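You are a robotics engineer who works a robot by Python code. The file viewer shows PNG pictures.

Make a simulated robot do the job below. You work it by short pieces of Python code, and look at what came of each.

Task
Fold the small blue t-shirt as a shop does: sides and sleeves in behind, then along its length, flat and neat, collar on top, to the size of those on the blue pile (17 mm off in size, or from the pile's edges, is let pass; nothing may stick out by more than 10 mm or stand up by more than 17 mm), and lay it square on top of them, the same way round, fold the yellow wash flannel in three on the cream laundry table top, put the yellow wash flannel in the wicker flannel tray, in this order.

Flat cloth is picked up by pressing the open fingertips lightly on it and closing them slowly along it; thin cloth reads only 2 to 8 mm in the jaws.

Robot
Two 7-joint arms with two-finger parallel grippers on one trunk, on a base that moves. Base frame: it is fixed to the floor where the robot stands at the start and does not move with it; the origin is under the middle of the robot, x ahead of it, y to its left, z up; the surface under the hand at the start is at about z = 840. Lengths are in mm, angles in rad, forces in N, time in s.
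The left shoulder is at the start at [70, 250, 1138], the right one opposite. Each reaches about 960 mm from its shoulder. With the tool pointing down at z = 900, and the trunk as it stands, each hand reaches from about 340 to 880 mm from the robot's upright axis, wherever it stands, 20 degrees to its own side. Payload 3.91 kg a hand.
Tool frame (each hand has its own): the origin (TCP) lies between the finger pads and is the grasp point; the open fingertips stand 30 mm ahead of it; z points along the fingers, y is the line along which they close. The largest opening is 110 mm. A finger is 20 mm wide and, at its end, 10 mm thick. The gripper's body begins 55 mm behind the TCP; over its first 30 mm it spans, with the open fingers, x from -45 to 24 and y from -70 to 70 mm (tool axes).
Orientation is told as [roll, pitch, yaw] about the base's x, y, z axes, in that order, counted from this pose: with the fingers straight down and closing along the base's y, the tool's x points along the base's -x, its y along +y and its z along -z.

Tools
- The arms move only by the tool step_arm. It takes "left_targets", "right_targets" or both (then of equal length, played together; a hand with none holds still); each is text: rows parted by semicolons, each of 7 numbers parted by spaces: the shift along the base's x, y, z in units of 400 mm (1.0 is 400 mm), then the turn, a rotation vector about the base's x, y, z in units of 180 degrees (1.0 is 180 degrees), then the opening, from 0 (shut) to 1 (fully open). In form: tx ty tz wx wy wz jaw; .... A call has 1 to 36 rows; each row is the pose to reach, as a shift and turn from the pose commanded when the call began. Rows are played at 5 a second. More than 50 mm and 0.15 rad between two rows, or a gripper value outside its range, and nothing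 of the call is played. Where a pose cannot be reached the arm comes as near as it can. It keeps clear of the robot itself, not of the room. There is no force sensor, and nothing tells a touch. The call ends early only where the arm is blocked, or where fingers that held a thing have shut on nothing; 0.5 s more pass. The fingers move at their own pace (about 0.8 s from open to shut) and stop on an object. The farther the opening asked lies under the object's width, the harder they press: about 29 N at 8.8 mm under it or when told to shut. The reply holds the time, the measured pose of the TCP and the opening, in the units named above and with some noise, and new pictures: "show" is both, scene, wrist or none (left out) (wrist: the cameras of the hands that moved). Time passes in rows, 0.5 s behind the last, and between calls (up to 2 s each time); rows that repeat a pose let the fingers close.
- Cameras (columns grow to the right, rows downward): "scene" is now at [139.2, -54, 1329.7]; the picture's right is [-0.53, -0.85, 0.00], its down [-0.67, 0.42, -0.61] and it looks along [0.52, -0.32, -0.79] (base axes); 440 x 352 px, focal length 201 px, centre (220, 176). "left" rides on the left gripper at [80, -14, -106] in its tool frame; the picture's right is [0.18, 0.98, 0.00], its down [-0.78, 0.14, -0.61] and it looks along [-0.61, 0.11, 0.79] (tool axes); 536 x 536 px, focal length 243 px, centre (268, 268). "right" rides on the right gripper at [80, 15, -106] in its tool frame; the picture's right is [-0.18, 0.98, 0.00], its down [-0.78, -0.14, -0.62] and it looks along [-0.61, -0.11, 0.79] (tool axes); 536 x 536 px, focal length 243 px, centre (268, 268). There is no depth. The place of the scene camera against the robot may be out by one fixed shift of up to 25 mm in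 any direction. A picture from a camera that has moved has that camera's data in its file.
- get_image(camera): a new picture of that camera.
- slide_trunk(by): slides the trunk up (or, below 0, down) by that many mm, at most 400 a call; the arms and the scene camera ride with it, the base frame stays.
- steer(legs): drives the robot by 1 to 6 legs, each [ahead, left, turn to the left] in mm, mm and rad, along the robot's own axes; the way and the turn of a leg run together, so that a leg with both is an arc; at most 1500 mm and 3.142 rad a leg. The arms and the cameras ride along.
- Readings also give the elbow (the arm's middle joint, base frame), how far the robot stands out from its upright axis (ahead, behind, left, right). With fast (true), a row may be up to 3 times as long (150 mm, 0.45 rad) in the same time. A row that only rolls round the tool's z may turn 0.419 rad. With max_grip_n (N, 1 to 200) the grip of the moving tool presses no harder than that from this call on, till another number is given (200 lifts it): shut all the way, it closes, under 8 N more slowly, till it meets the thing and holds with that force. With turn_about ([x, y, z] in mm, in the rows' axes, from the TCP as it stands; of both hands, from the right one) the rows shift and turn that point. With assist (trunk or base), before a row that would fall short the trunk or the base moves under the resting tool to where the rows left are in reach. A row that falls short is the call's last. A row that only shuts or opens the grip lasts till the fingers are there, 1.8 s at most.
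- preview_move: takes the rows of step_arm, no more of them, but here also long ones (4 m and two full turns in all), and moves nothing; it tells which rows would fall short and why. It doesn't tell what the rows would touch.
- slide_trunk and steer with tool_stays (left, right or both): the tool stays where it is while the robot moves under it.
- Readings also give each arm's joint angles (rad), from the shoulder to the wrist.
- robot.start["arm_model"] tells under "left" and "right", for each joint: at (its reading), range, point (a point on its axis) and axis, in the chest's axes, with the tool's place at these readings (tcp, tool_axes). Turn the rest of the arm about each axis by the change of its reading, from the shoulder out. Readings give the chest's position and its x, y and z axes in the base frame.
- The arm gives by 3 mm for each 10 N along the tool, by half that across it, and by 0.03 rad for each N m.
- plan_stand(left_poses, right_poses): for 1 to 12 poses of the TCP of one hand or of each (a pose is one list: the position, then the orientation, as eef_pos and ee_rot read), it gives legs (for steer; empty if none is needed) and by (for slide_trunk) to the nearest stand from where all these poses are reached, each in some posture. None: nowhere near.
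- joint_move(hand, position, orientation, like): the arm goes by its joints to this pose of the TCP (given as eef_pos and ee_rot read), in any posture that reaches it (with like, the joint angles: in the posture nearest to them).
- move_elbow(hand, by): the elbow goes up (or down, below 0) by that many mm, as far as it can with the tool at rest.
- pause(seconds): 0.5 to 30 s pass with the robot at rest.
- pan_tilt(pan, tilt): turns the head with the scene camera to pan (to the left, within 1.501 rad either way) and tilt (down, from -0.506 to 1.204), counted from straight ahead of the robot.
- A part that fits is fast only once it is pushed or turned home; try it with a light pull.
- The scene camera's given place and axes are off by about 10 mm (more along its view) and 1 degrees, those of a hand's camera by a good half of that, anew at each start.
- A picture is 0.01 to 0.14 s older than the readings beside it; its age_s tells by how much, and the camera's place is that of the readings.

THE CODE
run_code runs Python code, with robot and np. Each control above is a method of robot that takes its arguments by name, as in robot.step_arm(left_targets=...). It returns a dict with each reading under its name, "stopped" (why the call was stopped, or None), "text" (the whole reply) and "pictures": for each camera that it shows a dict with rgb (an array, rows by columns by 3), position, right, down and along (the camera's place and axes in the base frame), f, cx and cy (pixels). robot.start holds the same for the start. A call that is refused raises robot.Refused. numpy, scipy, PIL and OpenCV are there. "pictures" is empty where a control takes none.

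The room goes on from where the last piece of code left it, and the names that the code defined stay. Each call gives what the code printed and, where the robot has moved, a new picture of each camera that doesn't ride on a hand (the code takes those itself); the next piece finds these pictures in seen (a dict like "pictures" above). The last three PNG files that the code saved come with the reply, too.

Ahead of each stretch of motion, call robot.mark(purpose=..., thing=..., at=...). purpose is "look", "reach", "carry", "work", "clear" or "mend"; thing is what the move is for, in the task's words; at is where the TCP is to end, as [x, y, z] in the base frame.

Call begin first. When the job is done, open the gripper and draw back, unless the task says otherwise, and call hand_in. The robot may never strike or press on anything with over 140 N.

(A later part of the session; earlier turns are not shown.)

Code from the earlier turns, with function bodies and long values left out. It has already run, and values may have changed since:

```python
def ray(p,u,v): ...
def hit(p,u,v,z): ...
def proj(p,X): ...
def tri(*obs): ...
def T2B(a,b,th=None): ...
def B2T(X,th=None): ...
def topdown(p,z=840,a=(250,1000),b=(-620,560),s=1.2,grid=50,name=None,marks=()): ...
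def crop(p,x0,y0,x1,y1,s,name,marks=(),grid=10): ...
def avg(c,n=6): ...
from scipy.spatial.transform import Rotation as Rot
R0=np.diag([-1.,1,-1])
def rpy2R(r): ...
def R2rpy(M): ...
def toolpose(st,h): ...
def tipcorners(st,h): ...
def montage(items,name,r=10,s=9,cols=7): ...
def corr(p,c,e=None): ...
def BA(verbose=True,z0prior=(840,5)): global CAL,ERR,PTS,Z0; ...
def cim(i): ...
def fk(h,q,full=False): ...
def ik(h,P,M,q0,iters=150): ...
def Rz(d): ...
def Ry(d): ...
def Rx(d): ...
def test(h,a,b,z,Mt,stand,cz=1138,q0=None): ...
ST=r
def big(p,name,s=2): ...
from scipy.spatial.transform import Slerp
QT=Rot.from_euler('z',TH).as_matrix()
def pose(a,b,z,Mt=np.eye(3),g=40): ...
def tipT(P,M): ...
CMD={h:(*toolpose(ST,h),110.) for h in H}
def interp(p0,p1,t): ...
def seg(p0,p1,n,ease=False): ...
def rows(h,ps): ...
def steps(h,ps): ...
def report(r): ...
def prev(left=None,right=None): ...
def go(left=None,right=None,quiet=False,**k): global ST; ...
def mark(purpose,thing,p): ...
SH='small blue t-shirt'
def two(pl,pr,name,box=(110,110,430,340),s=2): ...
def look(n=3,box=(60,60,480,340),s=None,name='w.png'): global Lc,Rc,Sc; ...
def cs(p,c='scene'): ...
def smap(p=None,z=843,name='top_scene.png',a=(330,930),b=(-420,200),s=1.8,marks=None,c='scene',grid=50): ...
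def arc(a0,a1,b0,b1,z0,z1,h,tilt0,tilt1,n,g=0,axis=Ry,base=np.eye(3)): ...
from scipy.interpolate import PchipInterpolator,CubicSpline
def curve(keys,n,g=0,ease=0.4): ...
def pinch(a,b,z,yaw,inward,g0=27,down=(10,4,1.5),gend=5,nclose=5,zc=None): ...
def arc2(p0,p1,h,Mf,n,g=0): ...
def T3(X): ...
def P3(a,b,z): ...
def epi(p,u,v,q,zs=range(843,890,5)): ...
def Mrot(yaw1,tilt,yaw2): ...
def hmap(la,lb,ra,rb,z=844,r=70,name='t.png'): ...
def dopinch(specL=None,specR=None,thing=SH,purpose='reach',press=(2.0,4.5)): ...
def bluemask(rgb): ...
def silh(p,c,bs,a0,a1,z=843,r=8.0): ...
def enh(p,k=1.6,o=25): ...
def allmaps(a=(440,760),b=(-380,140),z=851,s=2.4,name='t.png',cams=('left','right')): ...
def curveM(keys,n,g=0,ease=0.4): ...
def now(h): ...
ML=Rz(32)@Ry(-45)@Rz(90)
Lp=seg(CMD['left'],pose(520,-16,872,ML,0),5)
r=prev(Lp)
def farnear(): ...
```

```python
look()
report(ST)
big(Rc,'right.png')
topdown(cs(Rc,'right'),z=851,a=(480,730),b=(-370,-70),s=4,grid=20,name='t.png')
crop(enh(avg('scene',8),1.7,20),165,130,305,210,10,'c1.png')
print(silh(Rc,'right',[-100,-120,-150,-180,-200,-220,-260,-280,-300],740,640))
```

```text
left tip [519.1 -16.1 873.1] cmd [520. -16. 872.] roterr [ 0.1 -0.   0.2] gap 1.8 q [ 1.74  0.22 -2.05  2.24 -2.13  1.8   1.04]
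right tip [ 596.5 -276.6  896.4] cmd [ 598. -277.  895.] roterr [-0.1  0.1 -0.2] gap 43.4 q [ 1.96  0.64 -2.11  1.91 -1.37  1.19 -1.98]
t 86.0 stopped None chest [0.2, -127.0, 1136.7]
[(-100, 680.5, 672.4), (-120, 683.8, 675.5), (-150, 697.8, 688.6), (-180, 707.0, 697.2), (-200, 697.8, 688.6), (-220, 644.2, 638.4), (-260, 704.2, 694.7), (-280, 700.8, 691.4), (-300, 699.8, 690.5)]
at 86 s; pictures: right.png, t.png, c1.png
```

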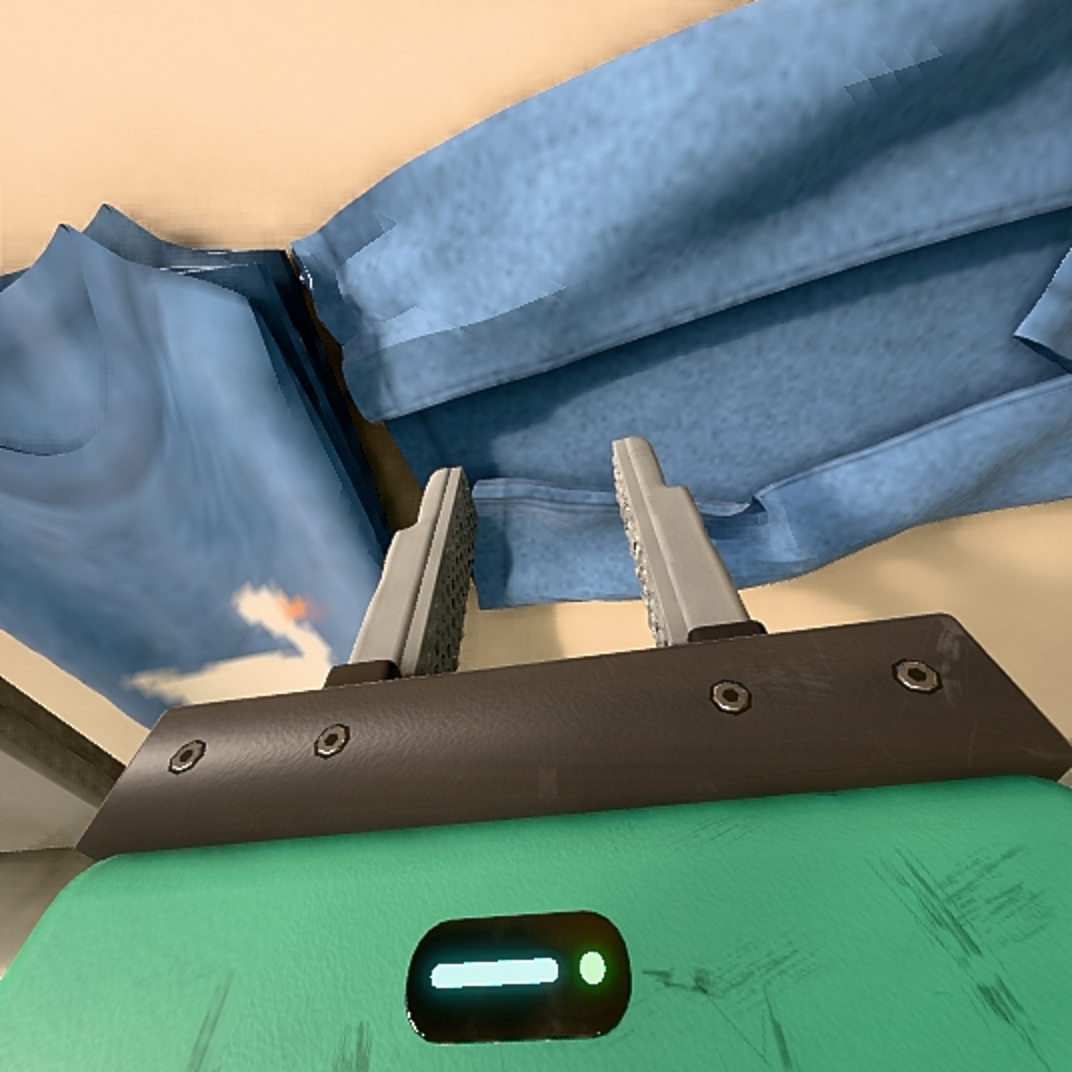

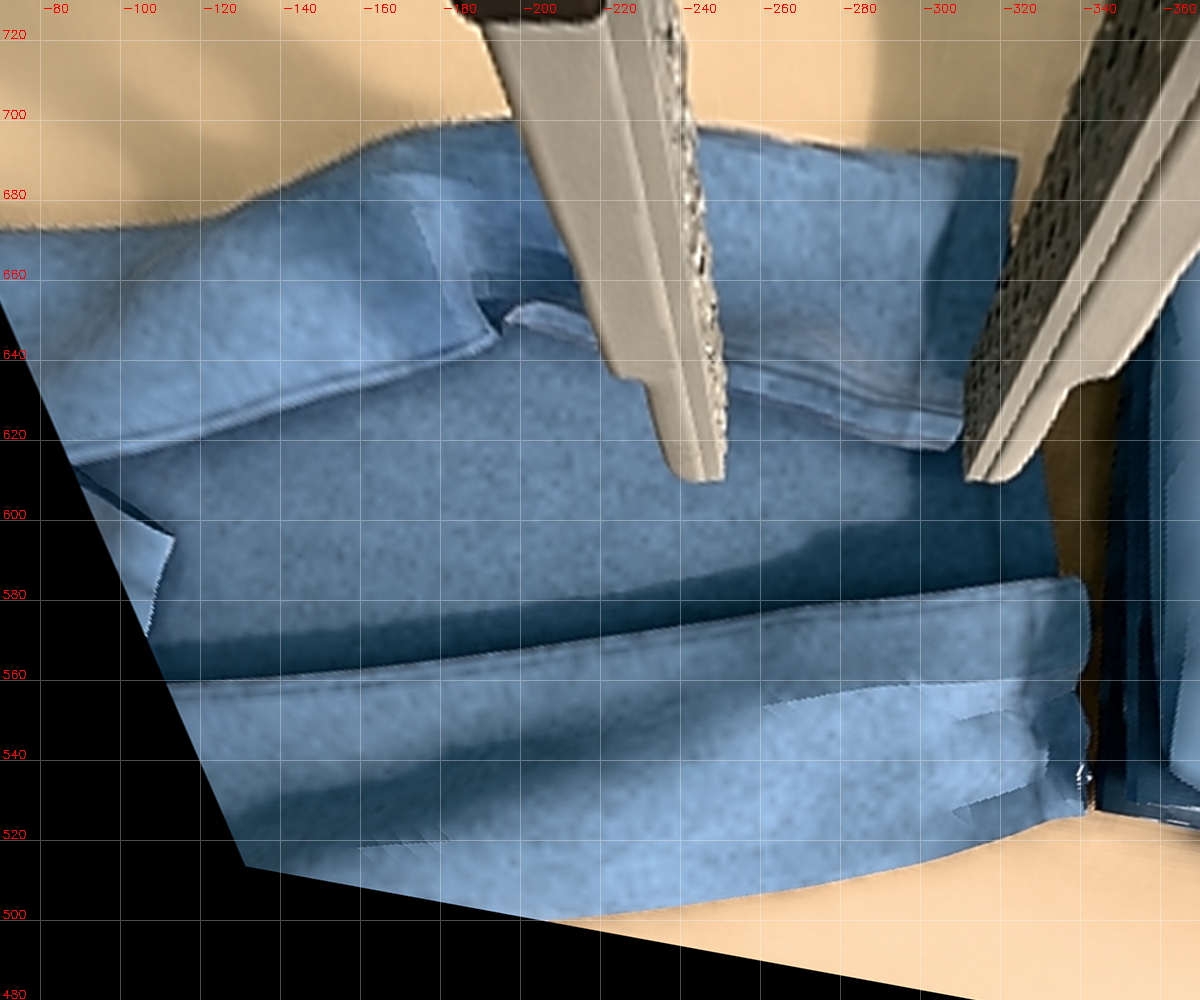

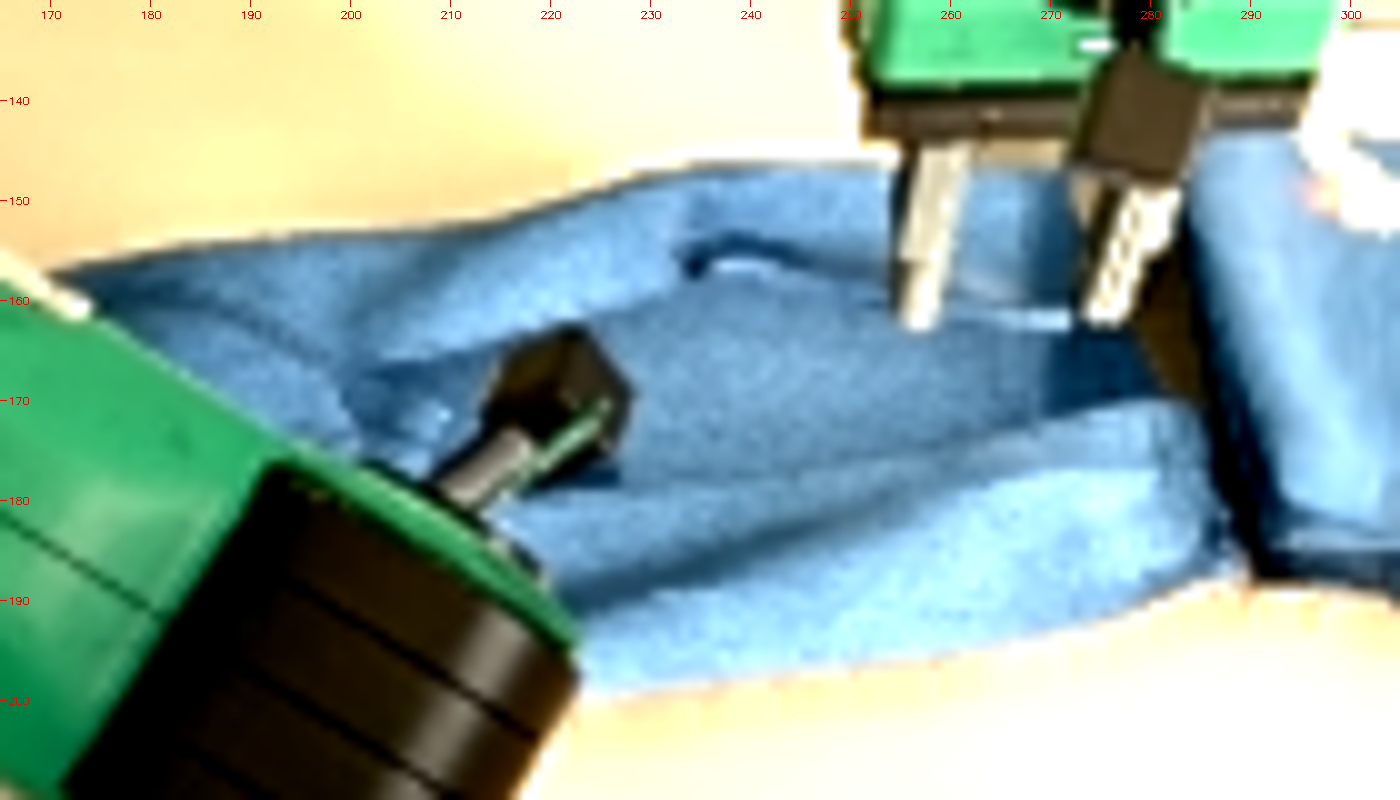

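```python
ML=Rz(32)@Ry(-45)@Rz(90)
Lp=[pose(515,-17,870,ML,0),pose(511,-18,867,ML,0),pose(510,-18.5,867,ML,12),pose(503,-23,869,ML,13),pose(494,-28,875,ML,13),pose(486,-31,890,Rz(32)@Ry(-41)@Rz(91),13)]
st_=(np.array([486,-31,890.]),Rz(32)@Ry(-41)@Rz(91),13)
Lp+=curveM([st_,((500,5,912),Rz(32)@Ry(-20)@Rz(105),8),((553,52,885),Rz(155),0)],9,ease=0.2)
r=prev(Lp)
if 'every row' in r['text']:
    mark('clear',SH,Lp[-1])
    go(Lp)
    look();big(Lc,'left.png');smap(marks=[],z=845);farnear()
    topdown(cs(Lc,'left'),z=847,a=(450,690),b=(-120,120),s=4,grid=20,name='t.png')
```

```text
left 15 [17.877  0.122]
every row is in reach
left tip [551.7  52.6 885.6] cmd [553.  52. 885.] roterr [-0.   0.3 -0. ] gap 0.0 q [ 1.74  0.72 -1.85  2.03 -1.53  1.36  0.83]
right tip [ 596.1 -275.9  896.4] cmd [ 598. -277.  895.] roterr [-0.1  0.1 -0.2] gap 43.4 q [ 1.96  0.64 -2.11  1.91 -1.37  1.19 -1.98]
t 89.5 stopped None chest [0.3, -126.3, 1137.1]
L far [(70, 642.8, 642.3), (50, 645.5, 645.0), (30, 648.5, 647.9), (0, 651.5, 650.8)]
S far [(30, 660.2, 651.9), (0, 662.0, 653.6), (-30, 667.5, 658.9), (-60, 672.0, 663.3), (-80, 674.8, 666.0), (-120, 677.0, 668.2), (-150, 685.5, 676.5), (-180, 696.5, 687.3), (-200, 701.0, 691.6), (-240, 702.8, 693.4)]
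S near [(50, 473.0, 470.9), (30, 473.8, 471.6), (0, 475.5, 473.4), (-60, 482.0, 479.8), (-100, 486.8, 484.6), (-150, 493.2, 491.0), (-200, 500.0, 497.7), (-250, 505.0, 502.7), (-280, 509.5, 507.2), (-310, 517.5, 515.2)]
at 89 s; pictures: scene, left.png, top_scene.png, t.png
```

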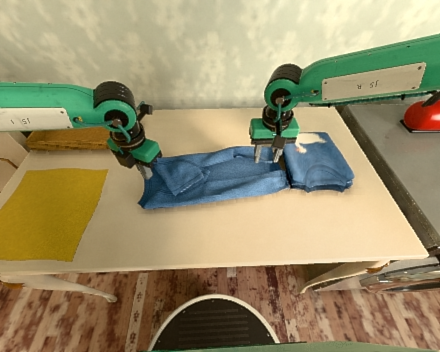

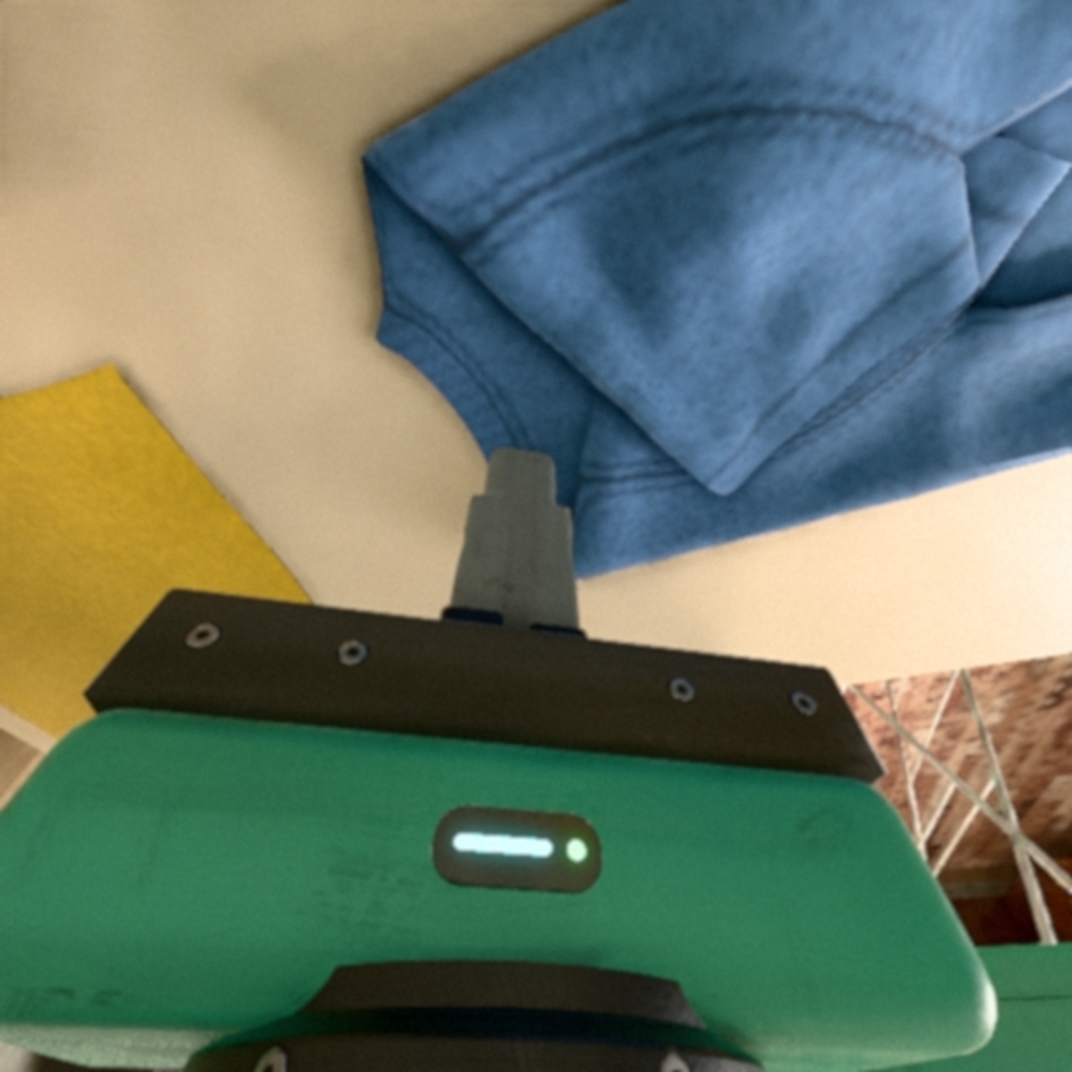

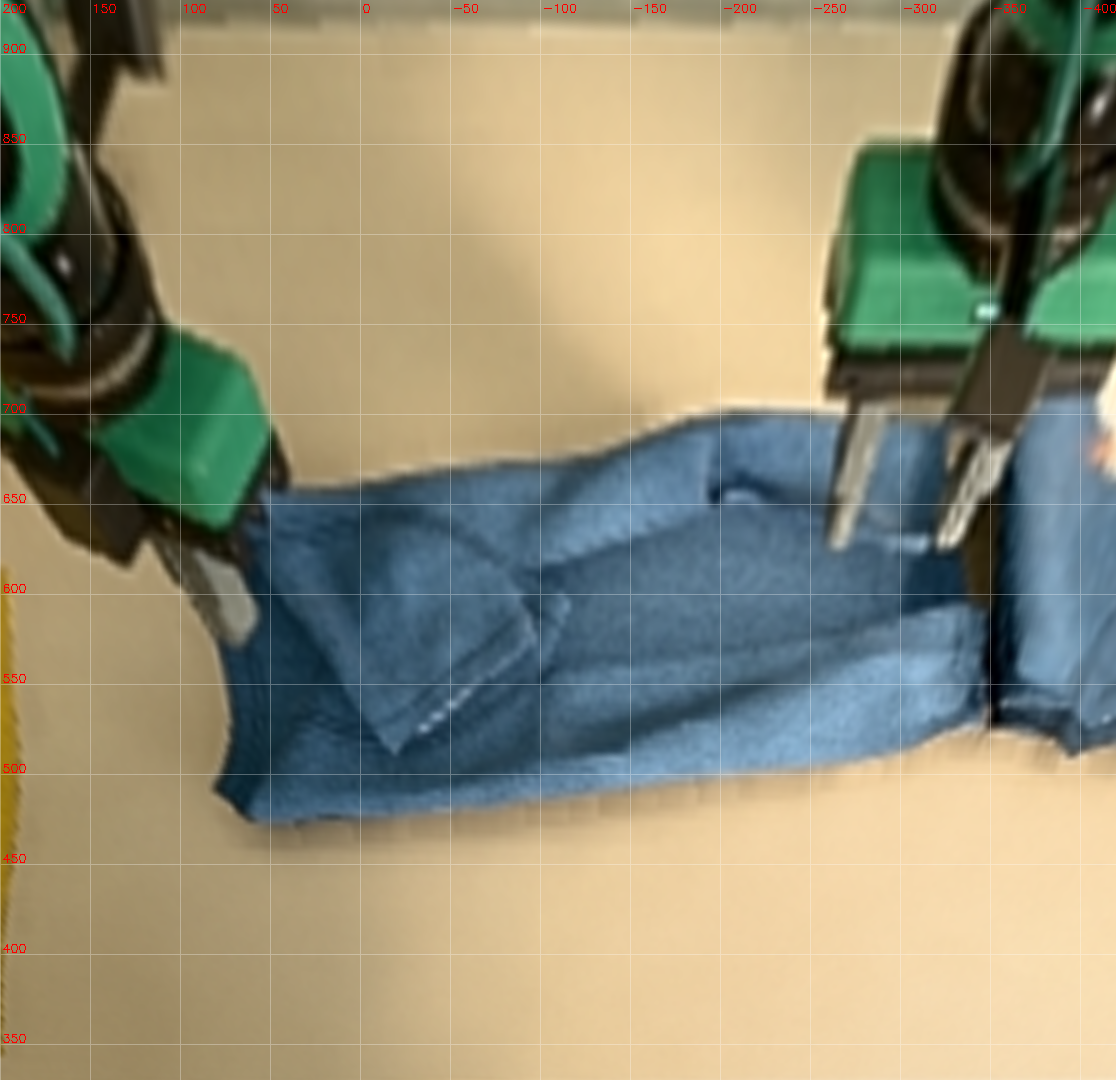

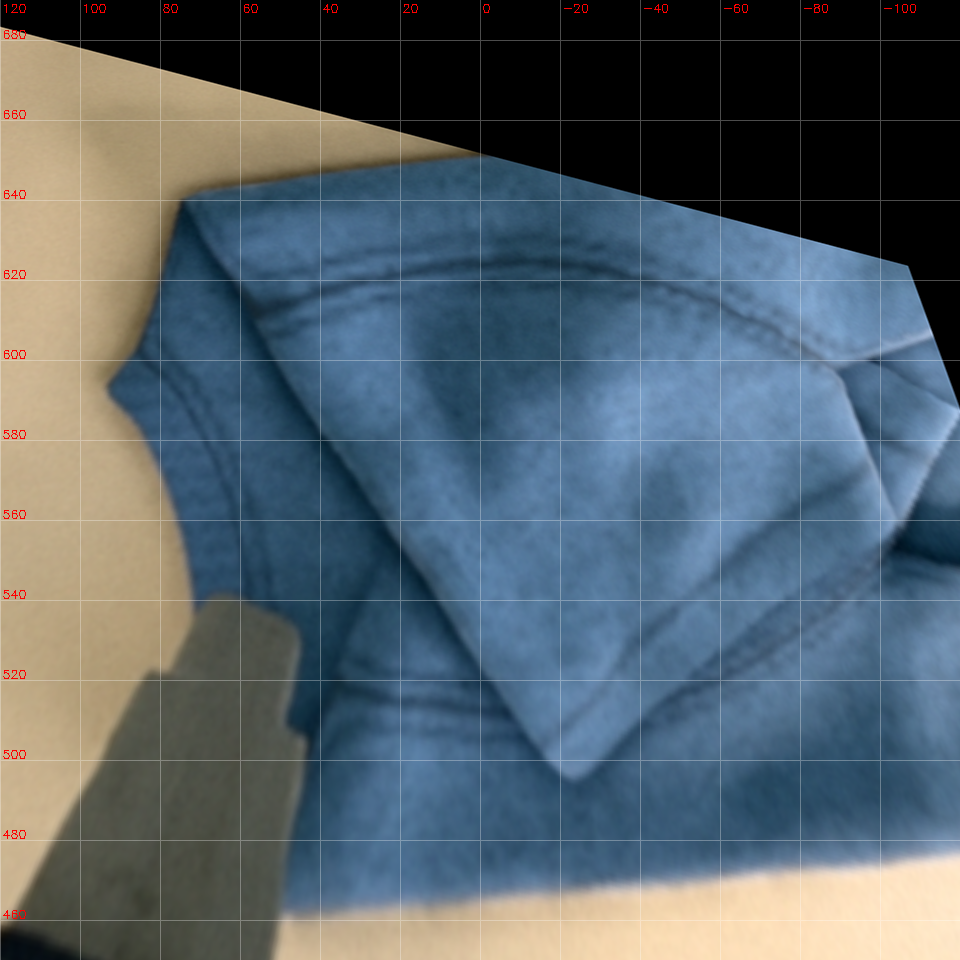

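```python
Rp=seg(CMD['right'],pose(654,-197,874,Rz(7),24),5,True)+[pose(654,-197,z,Rz(7),24) for z in (862,854,850)]
Rp+=[pose(654,-197,850,Rz(7),g) for g in (18,12,6,0)]
Lp=seg(CMD['left'],pose(553,48,852,Rz(165),0),6)+[pose(553,48,z,Rz(165),0) for z in (846,843,841)]
Lp+=[Lp[-1]]*(len(Rp)-len(Lp))
r=prev(Lp,Rp)
if 'every row' in r['text']:
    mark('mend',SH,Rp[-1])
    r=go(Lp,Rp)
    if r['right_finger_gap']>1:
        Rp=[pose(652,-197.3,854,Rz(7),0),pose(644,-198.3,857,Rz(7),0),pose(634,-199.5,857,Rz(7),0),pose(625,-200.5,855,Rz(7),0),pose(620,-201,852,Rz(7),0)]
        mark('mend',SH,Rp[-1])
        go(right=Rp)
    look();big(Rc,'right.png');smap(marks=[],z=845);farnear()
```

```text
left 12 [6.    0.029]
right 12 [25.422  0.031]
every row is in reach
left tip [551.4  48.6 844. ] cmd [553.  48. 841.] roterr [0.  0.1 0.1] gap 0.0 q [ 1.68  0.7  -1.91  2.01 -1.61  1.3   1.02]
right tip [ 652.5 -196.1  851.2] cmd [ 654. -197.  850.] roterr [ 0.   0.2 -0.1] gap 2.2 q [ 1.82  0.4  -2.08  1.64 -1.35  1.16 -2.12]
t 97.9 stopped None chest [0.3, -125.8, 1137.0]
left tip [551.4  48.6 844. ] cmd [553.  48. 841.] roterr [0.  0.1 0.1] gap 0.0 q [ 1.68  0.7  -1.91  2.01 -1.61  1.3   1.02]
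right tip [ 618.8 -200.3  853.3] cmd [ 620. -201.  852.] roterr [-0.   0.1 -0.2] gap 2.2 q [ 1.84  0.44 -2.08  1.76 -1.39  1.14 -2.03]
t 99.1 stopped None chest [0.2, -125.9, 1137.0]
L far [(70, 644.0, 643.5), (50, 647.0, 646.4), (30, 650.0, 649.2)]
S far [(30, 667.5, 658.9), (0, 663.2, 654.8), (-30, 668.5, 659.9), (-60, 672.5, 663.8), (-80, 674.2, 665.5), (-120, 674.0, 665.3), (-150, 676.8, 668.0)]
S near [(50, 472.8, 470.6), (30, 474.2, 472.1), (0, 475.8, 473.6), (-60, 481.5, 479.3), (-100, 486.8, 484.6), (-150, 493.8, 491.5), (-200, 500.2, 498.0), (-250, 505.0, 502.7), (-280, 509.2, 507.0), (-310, 517.2, 514.9)]
at 99 s; pictures: scene, w.png, right.png, top_scene.png
```

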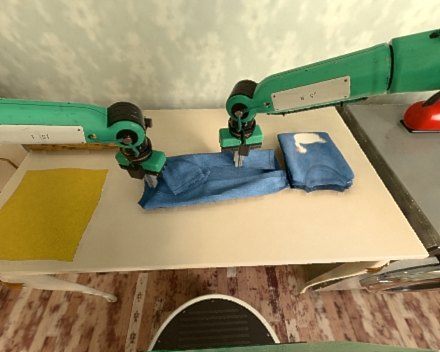

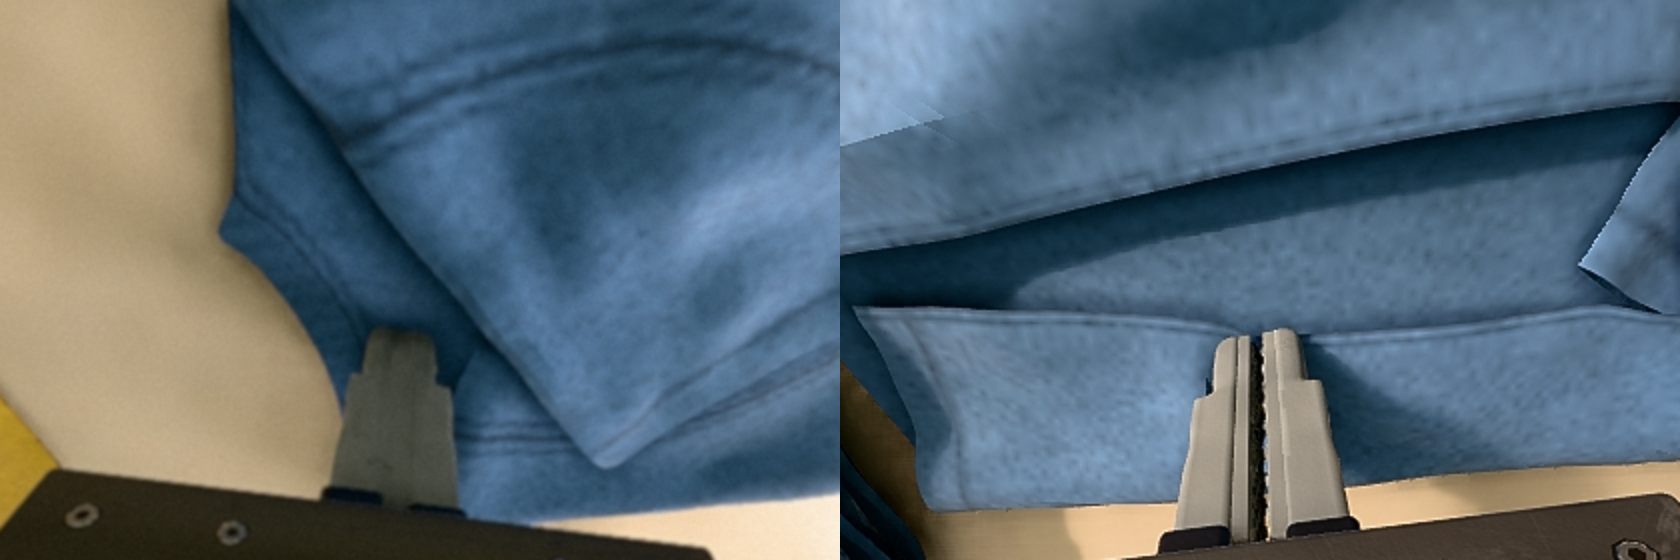

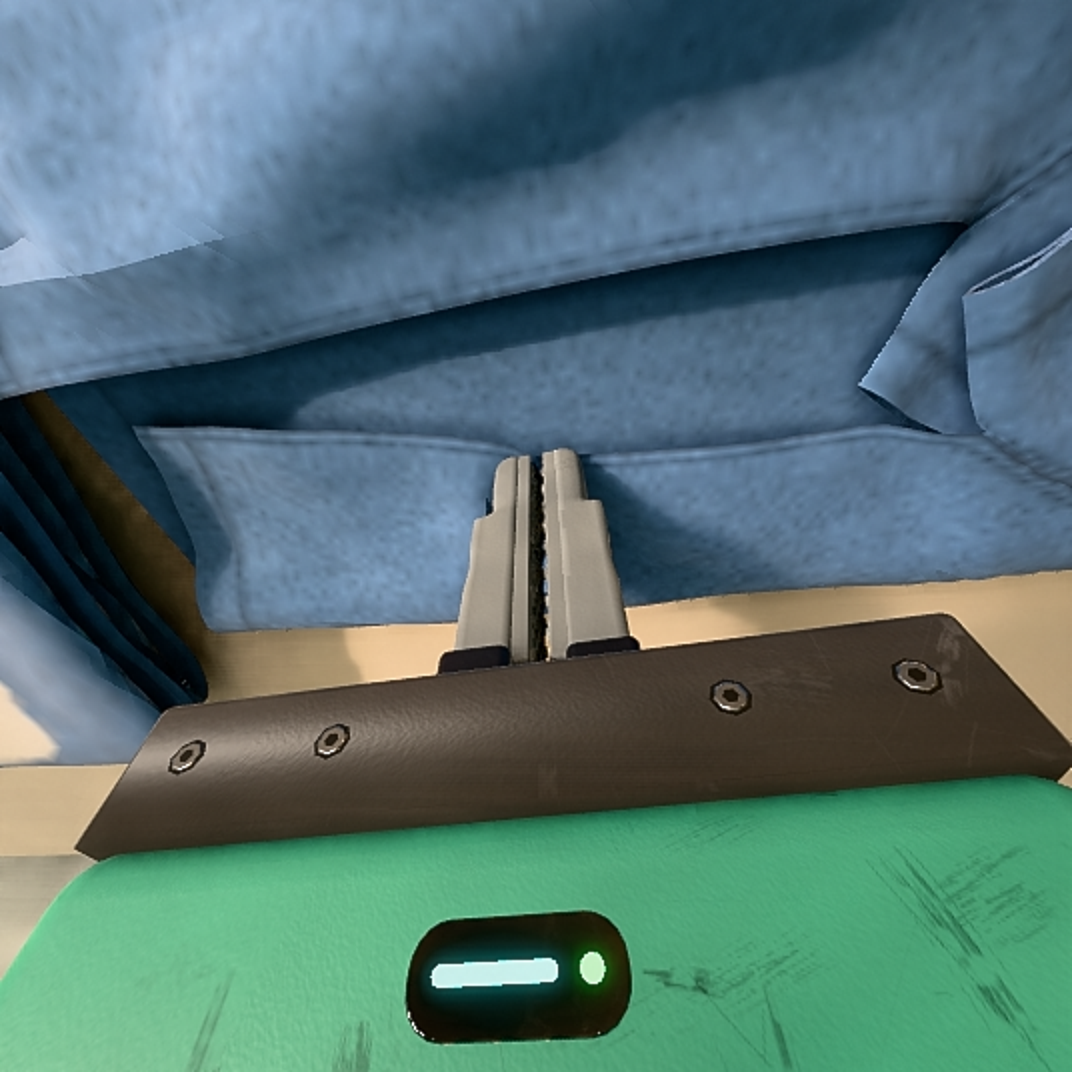

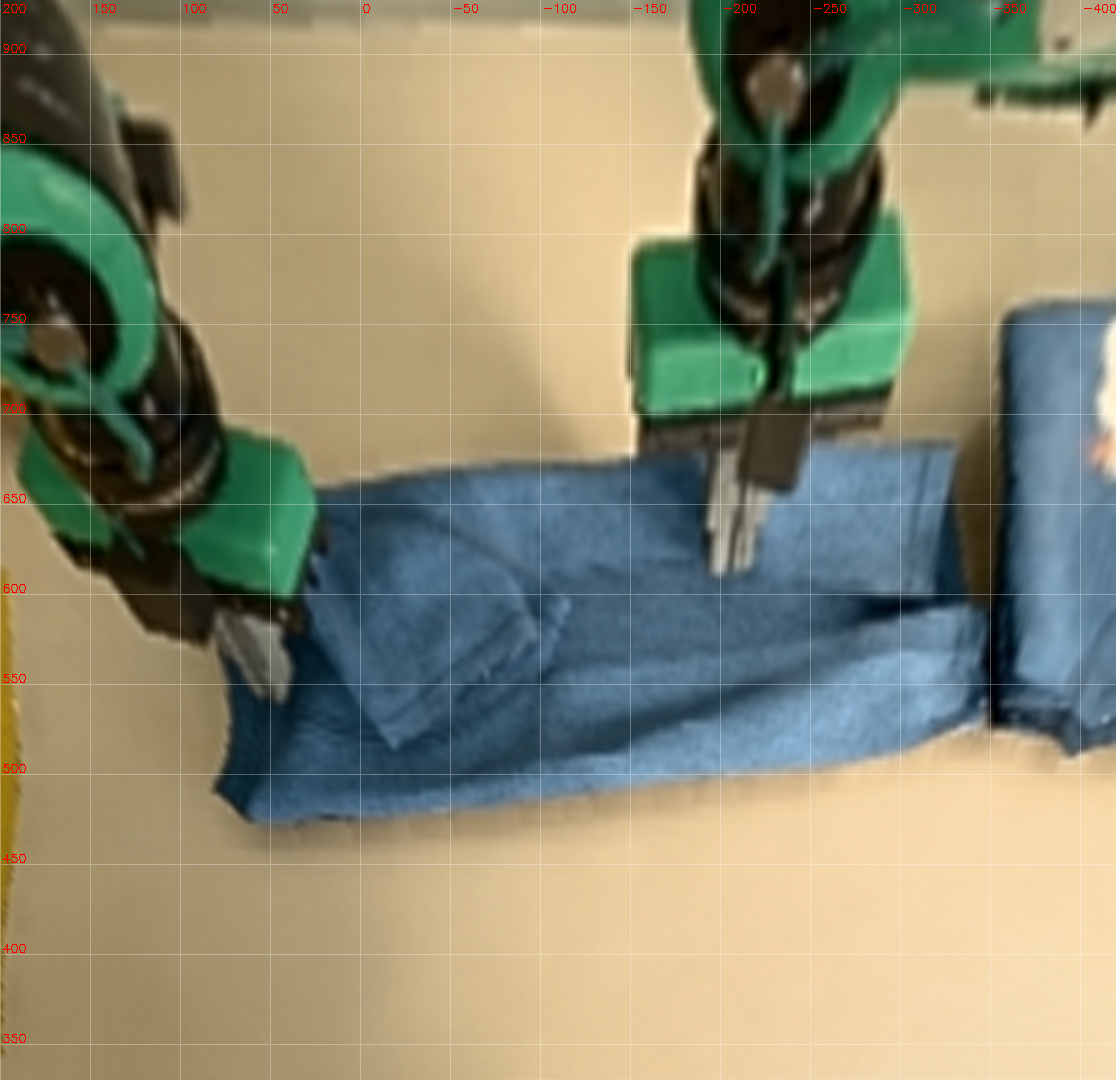

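```python
Rp=[pose(620,-201,849.5,Rz(7),0),pose(620,-201,849.5,Rz(7),13),pose(620,-201,849.5,Rz(7),24),pose(620,-201,858,Rz(7),24),pose(616,-206,876,Rz(7),26)]
Lp=[CMD['left']]*5
Rp+=seg(Rp[-1],pose(560,-262,905,Rz(5),36),7,True)
Lp+=seg(CMD['left'],pose(563,92,841,Rz(165),0),7,True)
r=prev(Lp,Rp)
if 'every row' in r['text']:
    mark('mend',SH,Lp[-1])
    go(Lp,Rp)
    look();big(Rc,'right.png');smap(marks=[],z=845);farnear()
    topdown(cs(Rc,'right'),z=850,a=(470,720),b=(-370,-70),s=4,grid=20,name='t.png')
```

```text
left 12 [8.243 0.   ]
right 12 [19.105  0.006]
every row is in reach
left tip [562.1  91.4 843.9] cmd [563.  92. 841.] roterr [-0.3  0.1  0. ] gap 0.0 q [ 1.68  0.8  -1.91  2.   -1.61  1.3   0.91]
right tip [ 559.1 -261.6  906.1] cmd [ 560. -262.  905.] roterr [ 0.1 -0.2  0.1] gap 36.3 q [ 1.98  0.65 -2.1   2.02 -1.39  1.19 -1.96]
t 111.8 stopped None chest [-0.1, -126.1, 1138.1]
L far [(70, 659.8, 659.0), (50, 661.0, 660.2)]
S far [(30, 672.5, 663.8), (0, 674.8, 666.0), (-30, 677.5, 668.7), (-60, 677.8, 669.0), (-80, 678.0, 669.2), (-120, 678.0, 669.2), (-150, 679.5, 670.7), (-180, 681.5, 672.6), (-200, 682.0, 673.1), (-240, 683.2, 674.3)]
S near [(50, 485.0, 482.8), (30, 485.8, 483.6), (0, 487.8, 485.5), (-60, 492.2, 490.0), (-100, 494.5, 492.3), (-150, 497.8, 495.5), (-200, 500.8, 498.5), (-250, 505.0, 502.7), (-280, 510.5, 508.2), (-310, 516.5, 514.2)]
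at 112 s; pictures: scene, right.png, top_scene.png, t.png
```

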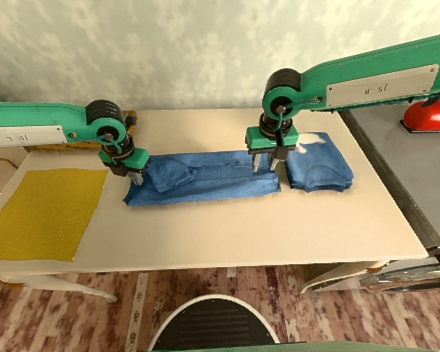

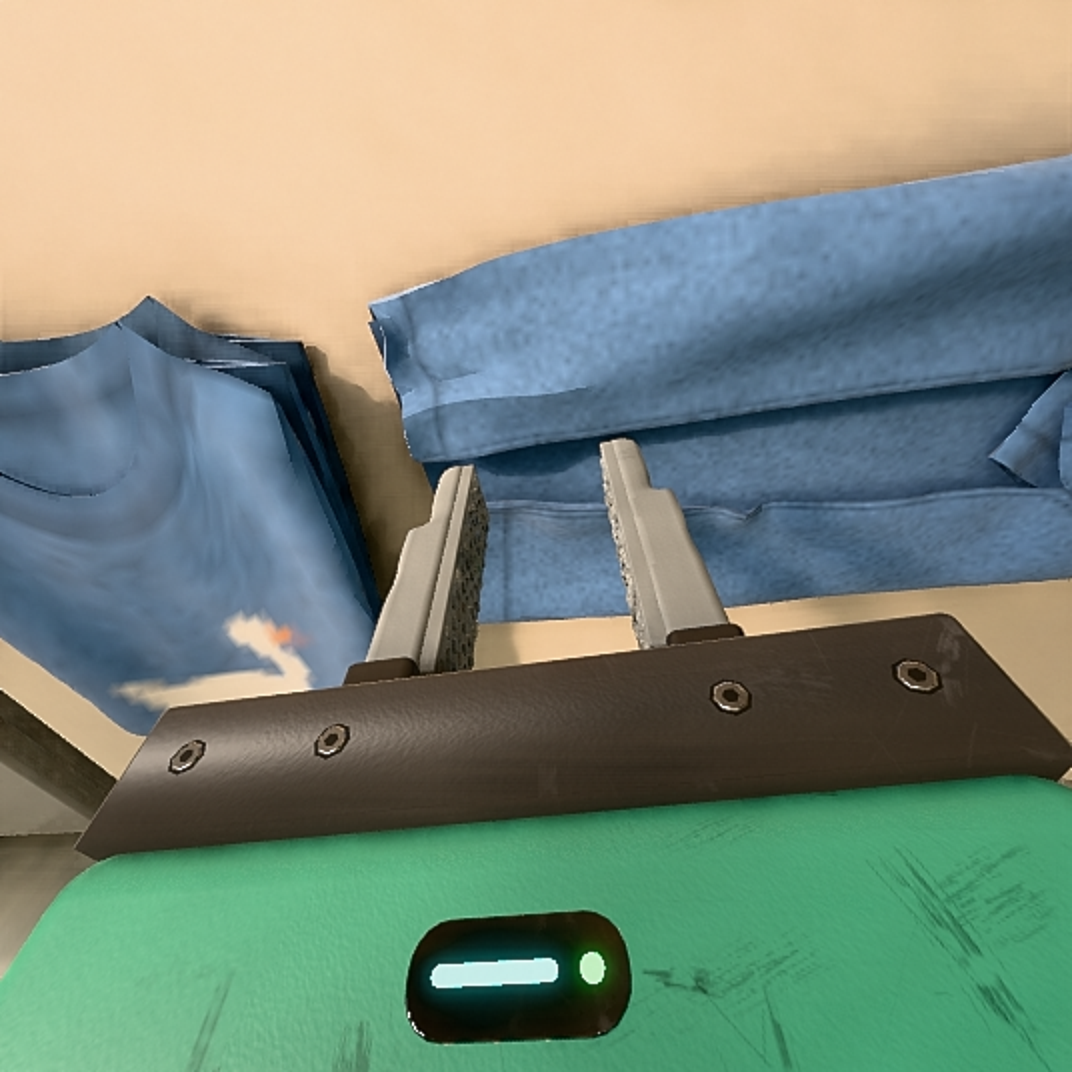

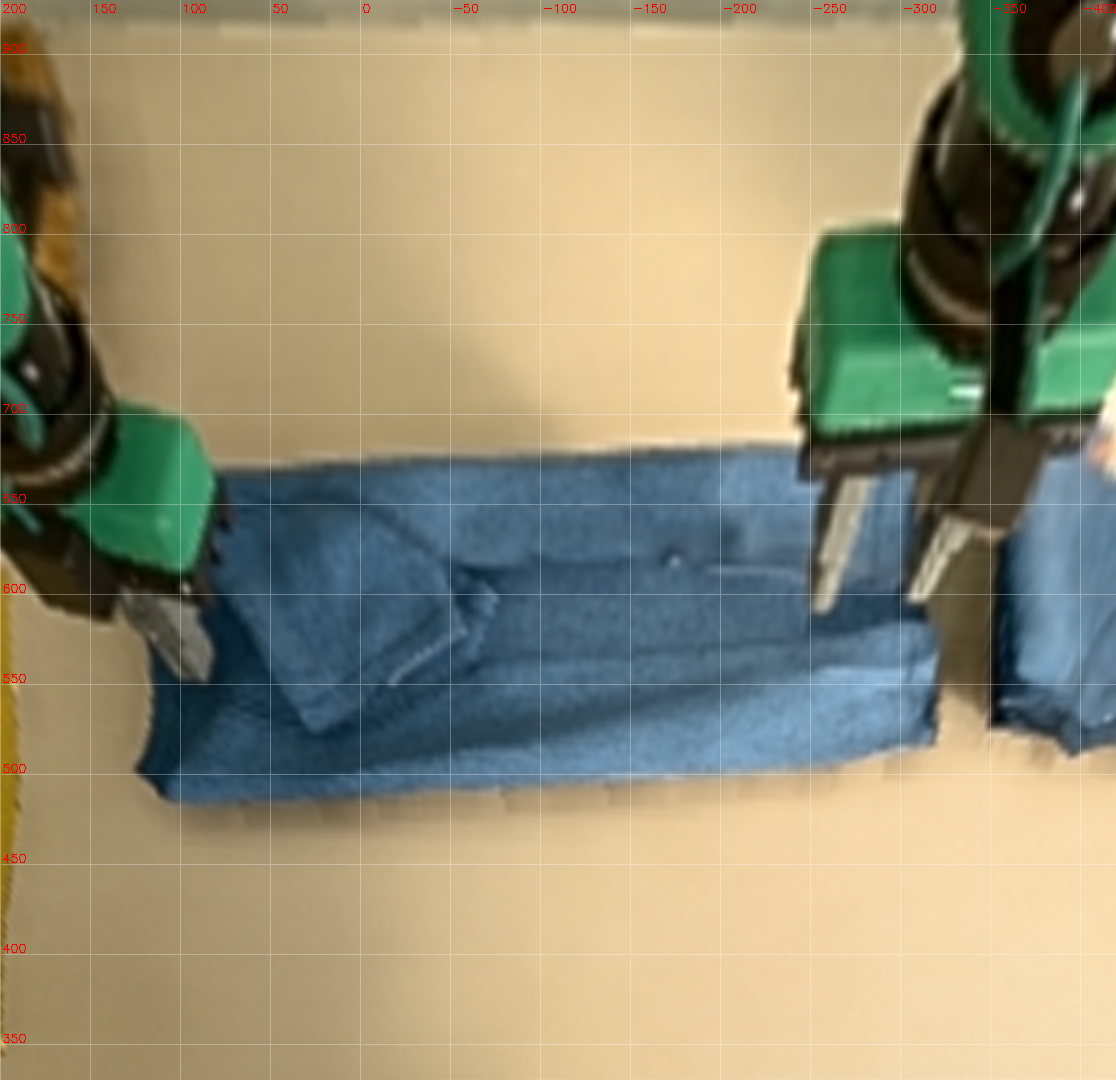

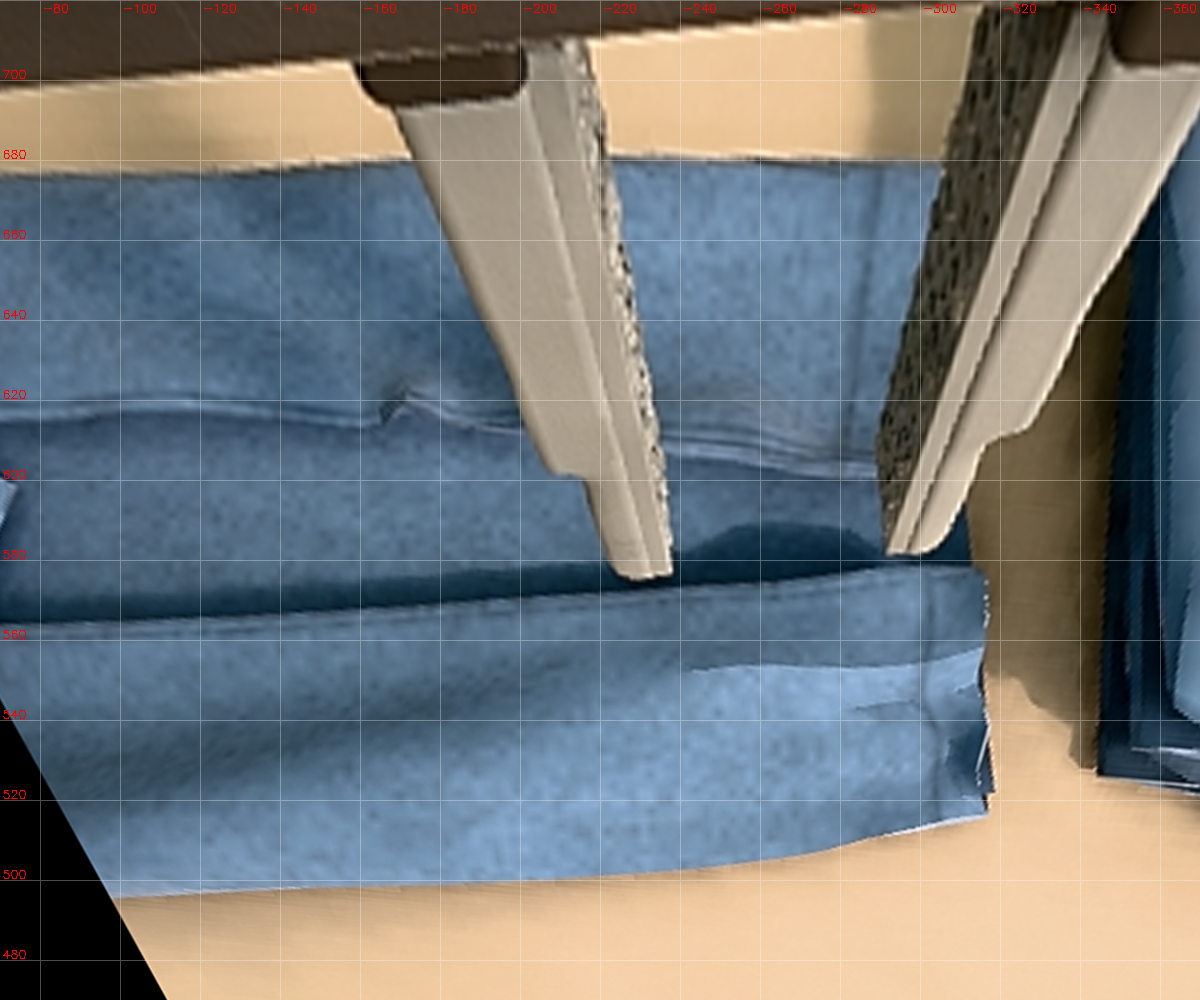

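```python
AX=3.4
def MB(rho,lam,yaw): return Rz(AX)@Rx(rho)@Ry(lam)@Rz(yaw)
pl=pose(662,-293,876,MB(8,7,180),30);pr=pose(533,-303,876,MB(8,-7,0),30)
Lp=[pose(563,92,850,Rz(165),0)]+curveM([(np.array([563,92,850.]),Rz(165),0),((575,70,895),Rz(168),8),((650,-120,915),MB(4,4,175),25),((662,-260,902),MB(8,7,180),30),((662,-293,876),MB(8,7,180),30)],14)
Rp=seg(CMD['right'],pr,8,True);Rp+=[pr]*(len(Lp)-len(Rp))
prev(Lp,Rp)
for rl,rr in [(-45,-45),(-45,-35),(-45,-25)]:
    A=arc2((662,-283,848),(640,80,868),145,lambda s:MB(8+(rl-8)*s,7,180),18)
    B=arc2((532,-293,848),(510,70,868),145,lambda s:MB(8+(rr-8)*s,-7,0),18)
    print(rl,rr);prev(Lp+A,Rp+B)
```

```text
left 15 [42.859  0.039]
right 15 [9.823 0.03 ]
every row is in reach
-45 -45
left 33 [42.859  0.063]
right 33 [40.591  0.063]
right hand would fall short: row 30, 31, 32, 33 (row 30: joint 2, 6 at its end (1 is at the shoulder); short by 7.0 mm and 0.017 rad; no clear posture reaches the last pose from here; it does with the base 71.0 mm ahead and 71.0 to the left; it does with the tool turned by [0.262, -0.349, 0.297] rad about the base axes; with assist the robot looks for a place from which the rows are in reach)
-45 -35
left 33 [42.859  0.063]
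right 33 [40.307  0.051]
right hand would fall short: row 33 (row 33: joint 2, 6 at its end (1 is at the shoulder); short by 15.0 mm and 0.035 rad; no clear posture reaches the last pose from here; it does with the base 71.0 mm ahead and 71.0 to the left; it does with the tool turned by [0.122, -0.192, 0.122] rad about the base axes; with assist the robot looks for a place from which the rows are in reach)
-45 -25
left 33 [42.859  0.063]
right 33 [39.998  0.039]
every row is in reach
at 112 s; pictures: scene
```

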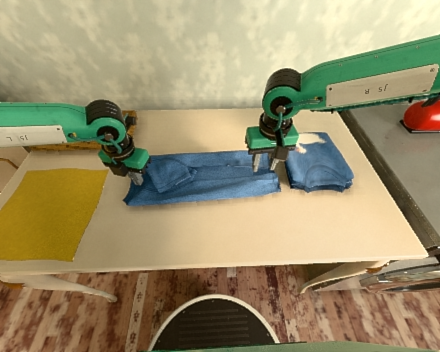

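```python
mark('reach',SH,Lp[-1])
go(Lp,Rp)
look();smap(marks=[],z=845);hmap(650,-285,545,-290,z=848,r=55)
```

```text
left tip [ 661.1 -293.9  876.4] cmd [ 662. -293.  876.] roterr [0.  0.1 0. ] gap 28.9 q [ 1.61 -0.35 -1.81  0.74 -1.31  1.6   1.12]
right tip [ 532.  -303.9  876.6] cmd [ 533. -303.  876.] roterr [ 0.   0.1 -0.2] gap 30.3 q [ 1.97  0.87 -2.17  2.21 -1.61  1.02 -1.89]
t 115.7 stopped None chest [-0.5, -128.4, 1137.5]
at 116 s; pictures: scene, w.png, top_scene.png, t.png
```

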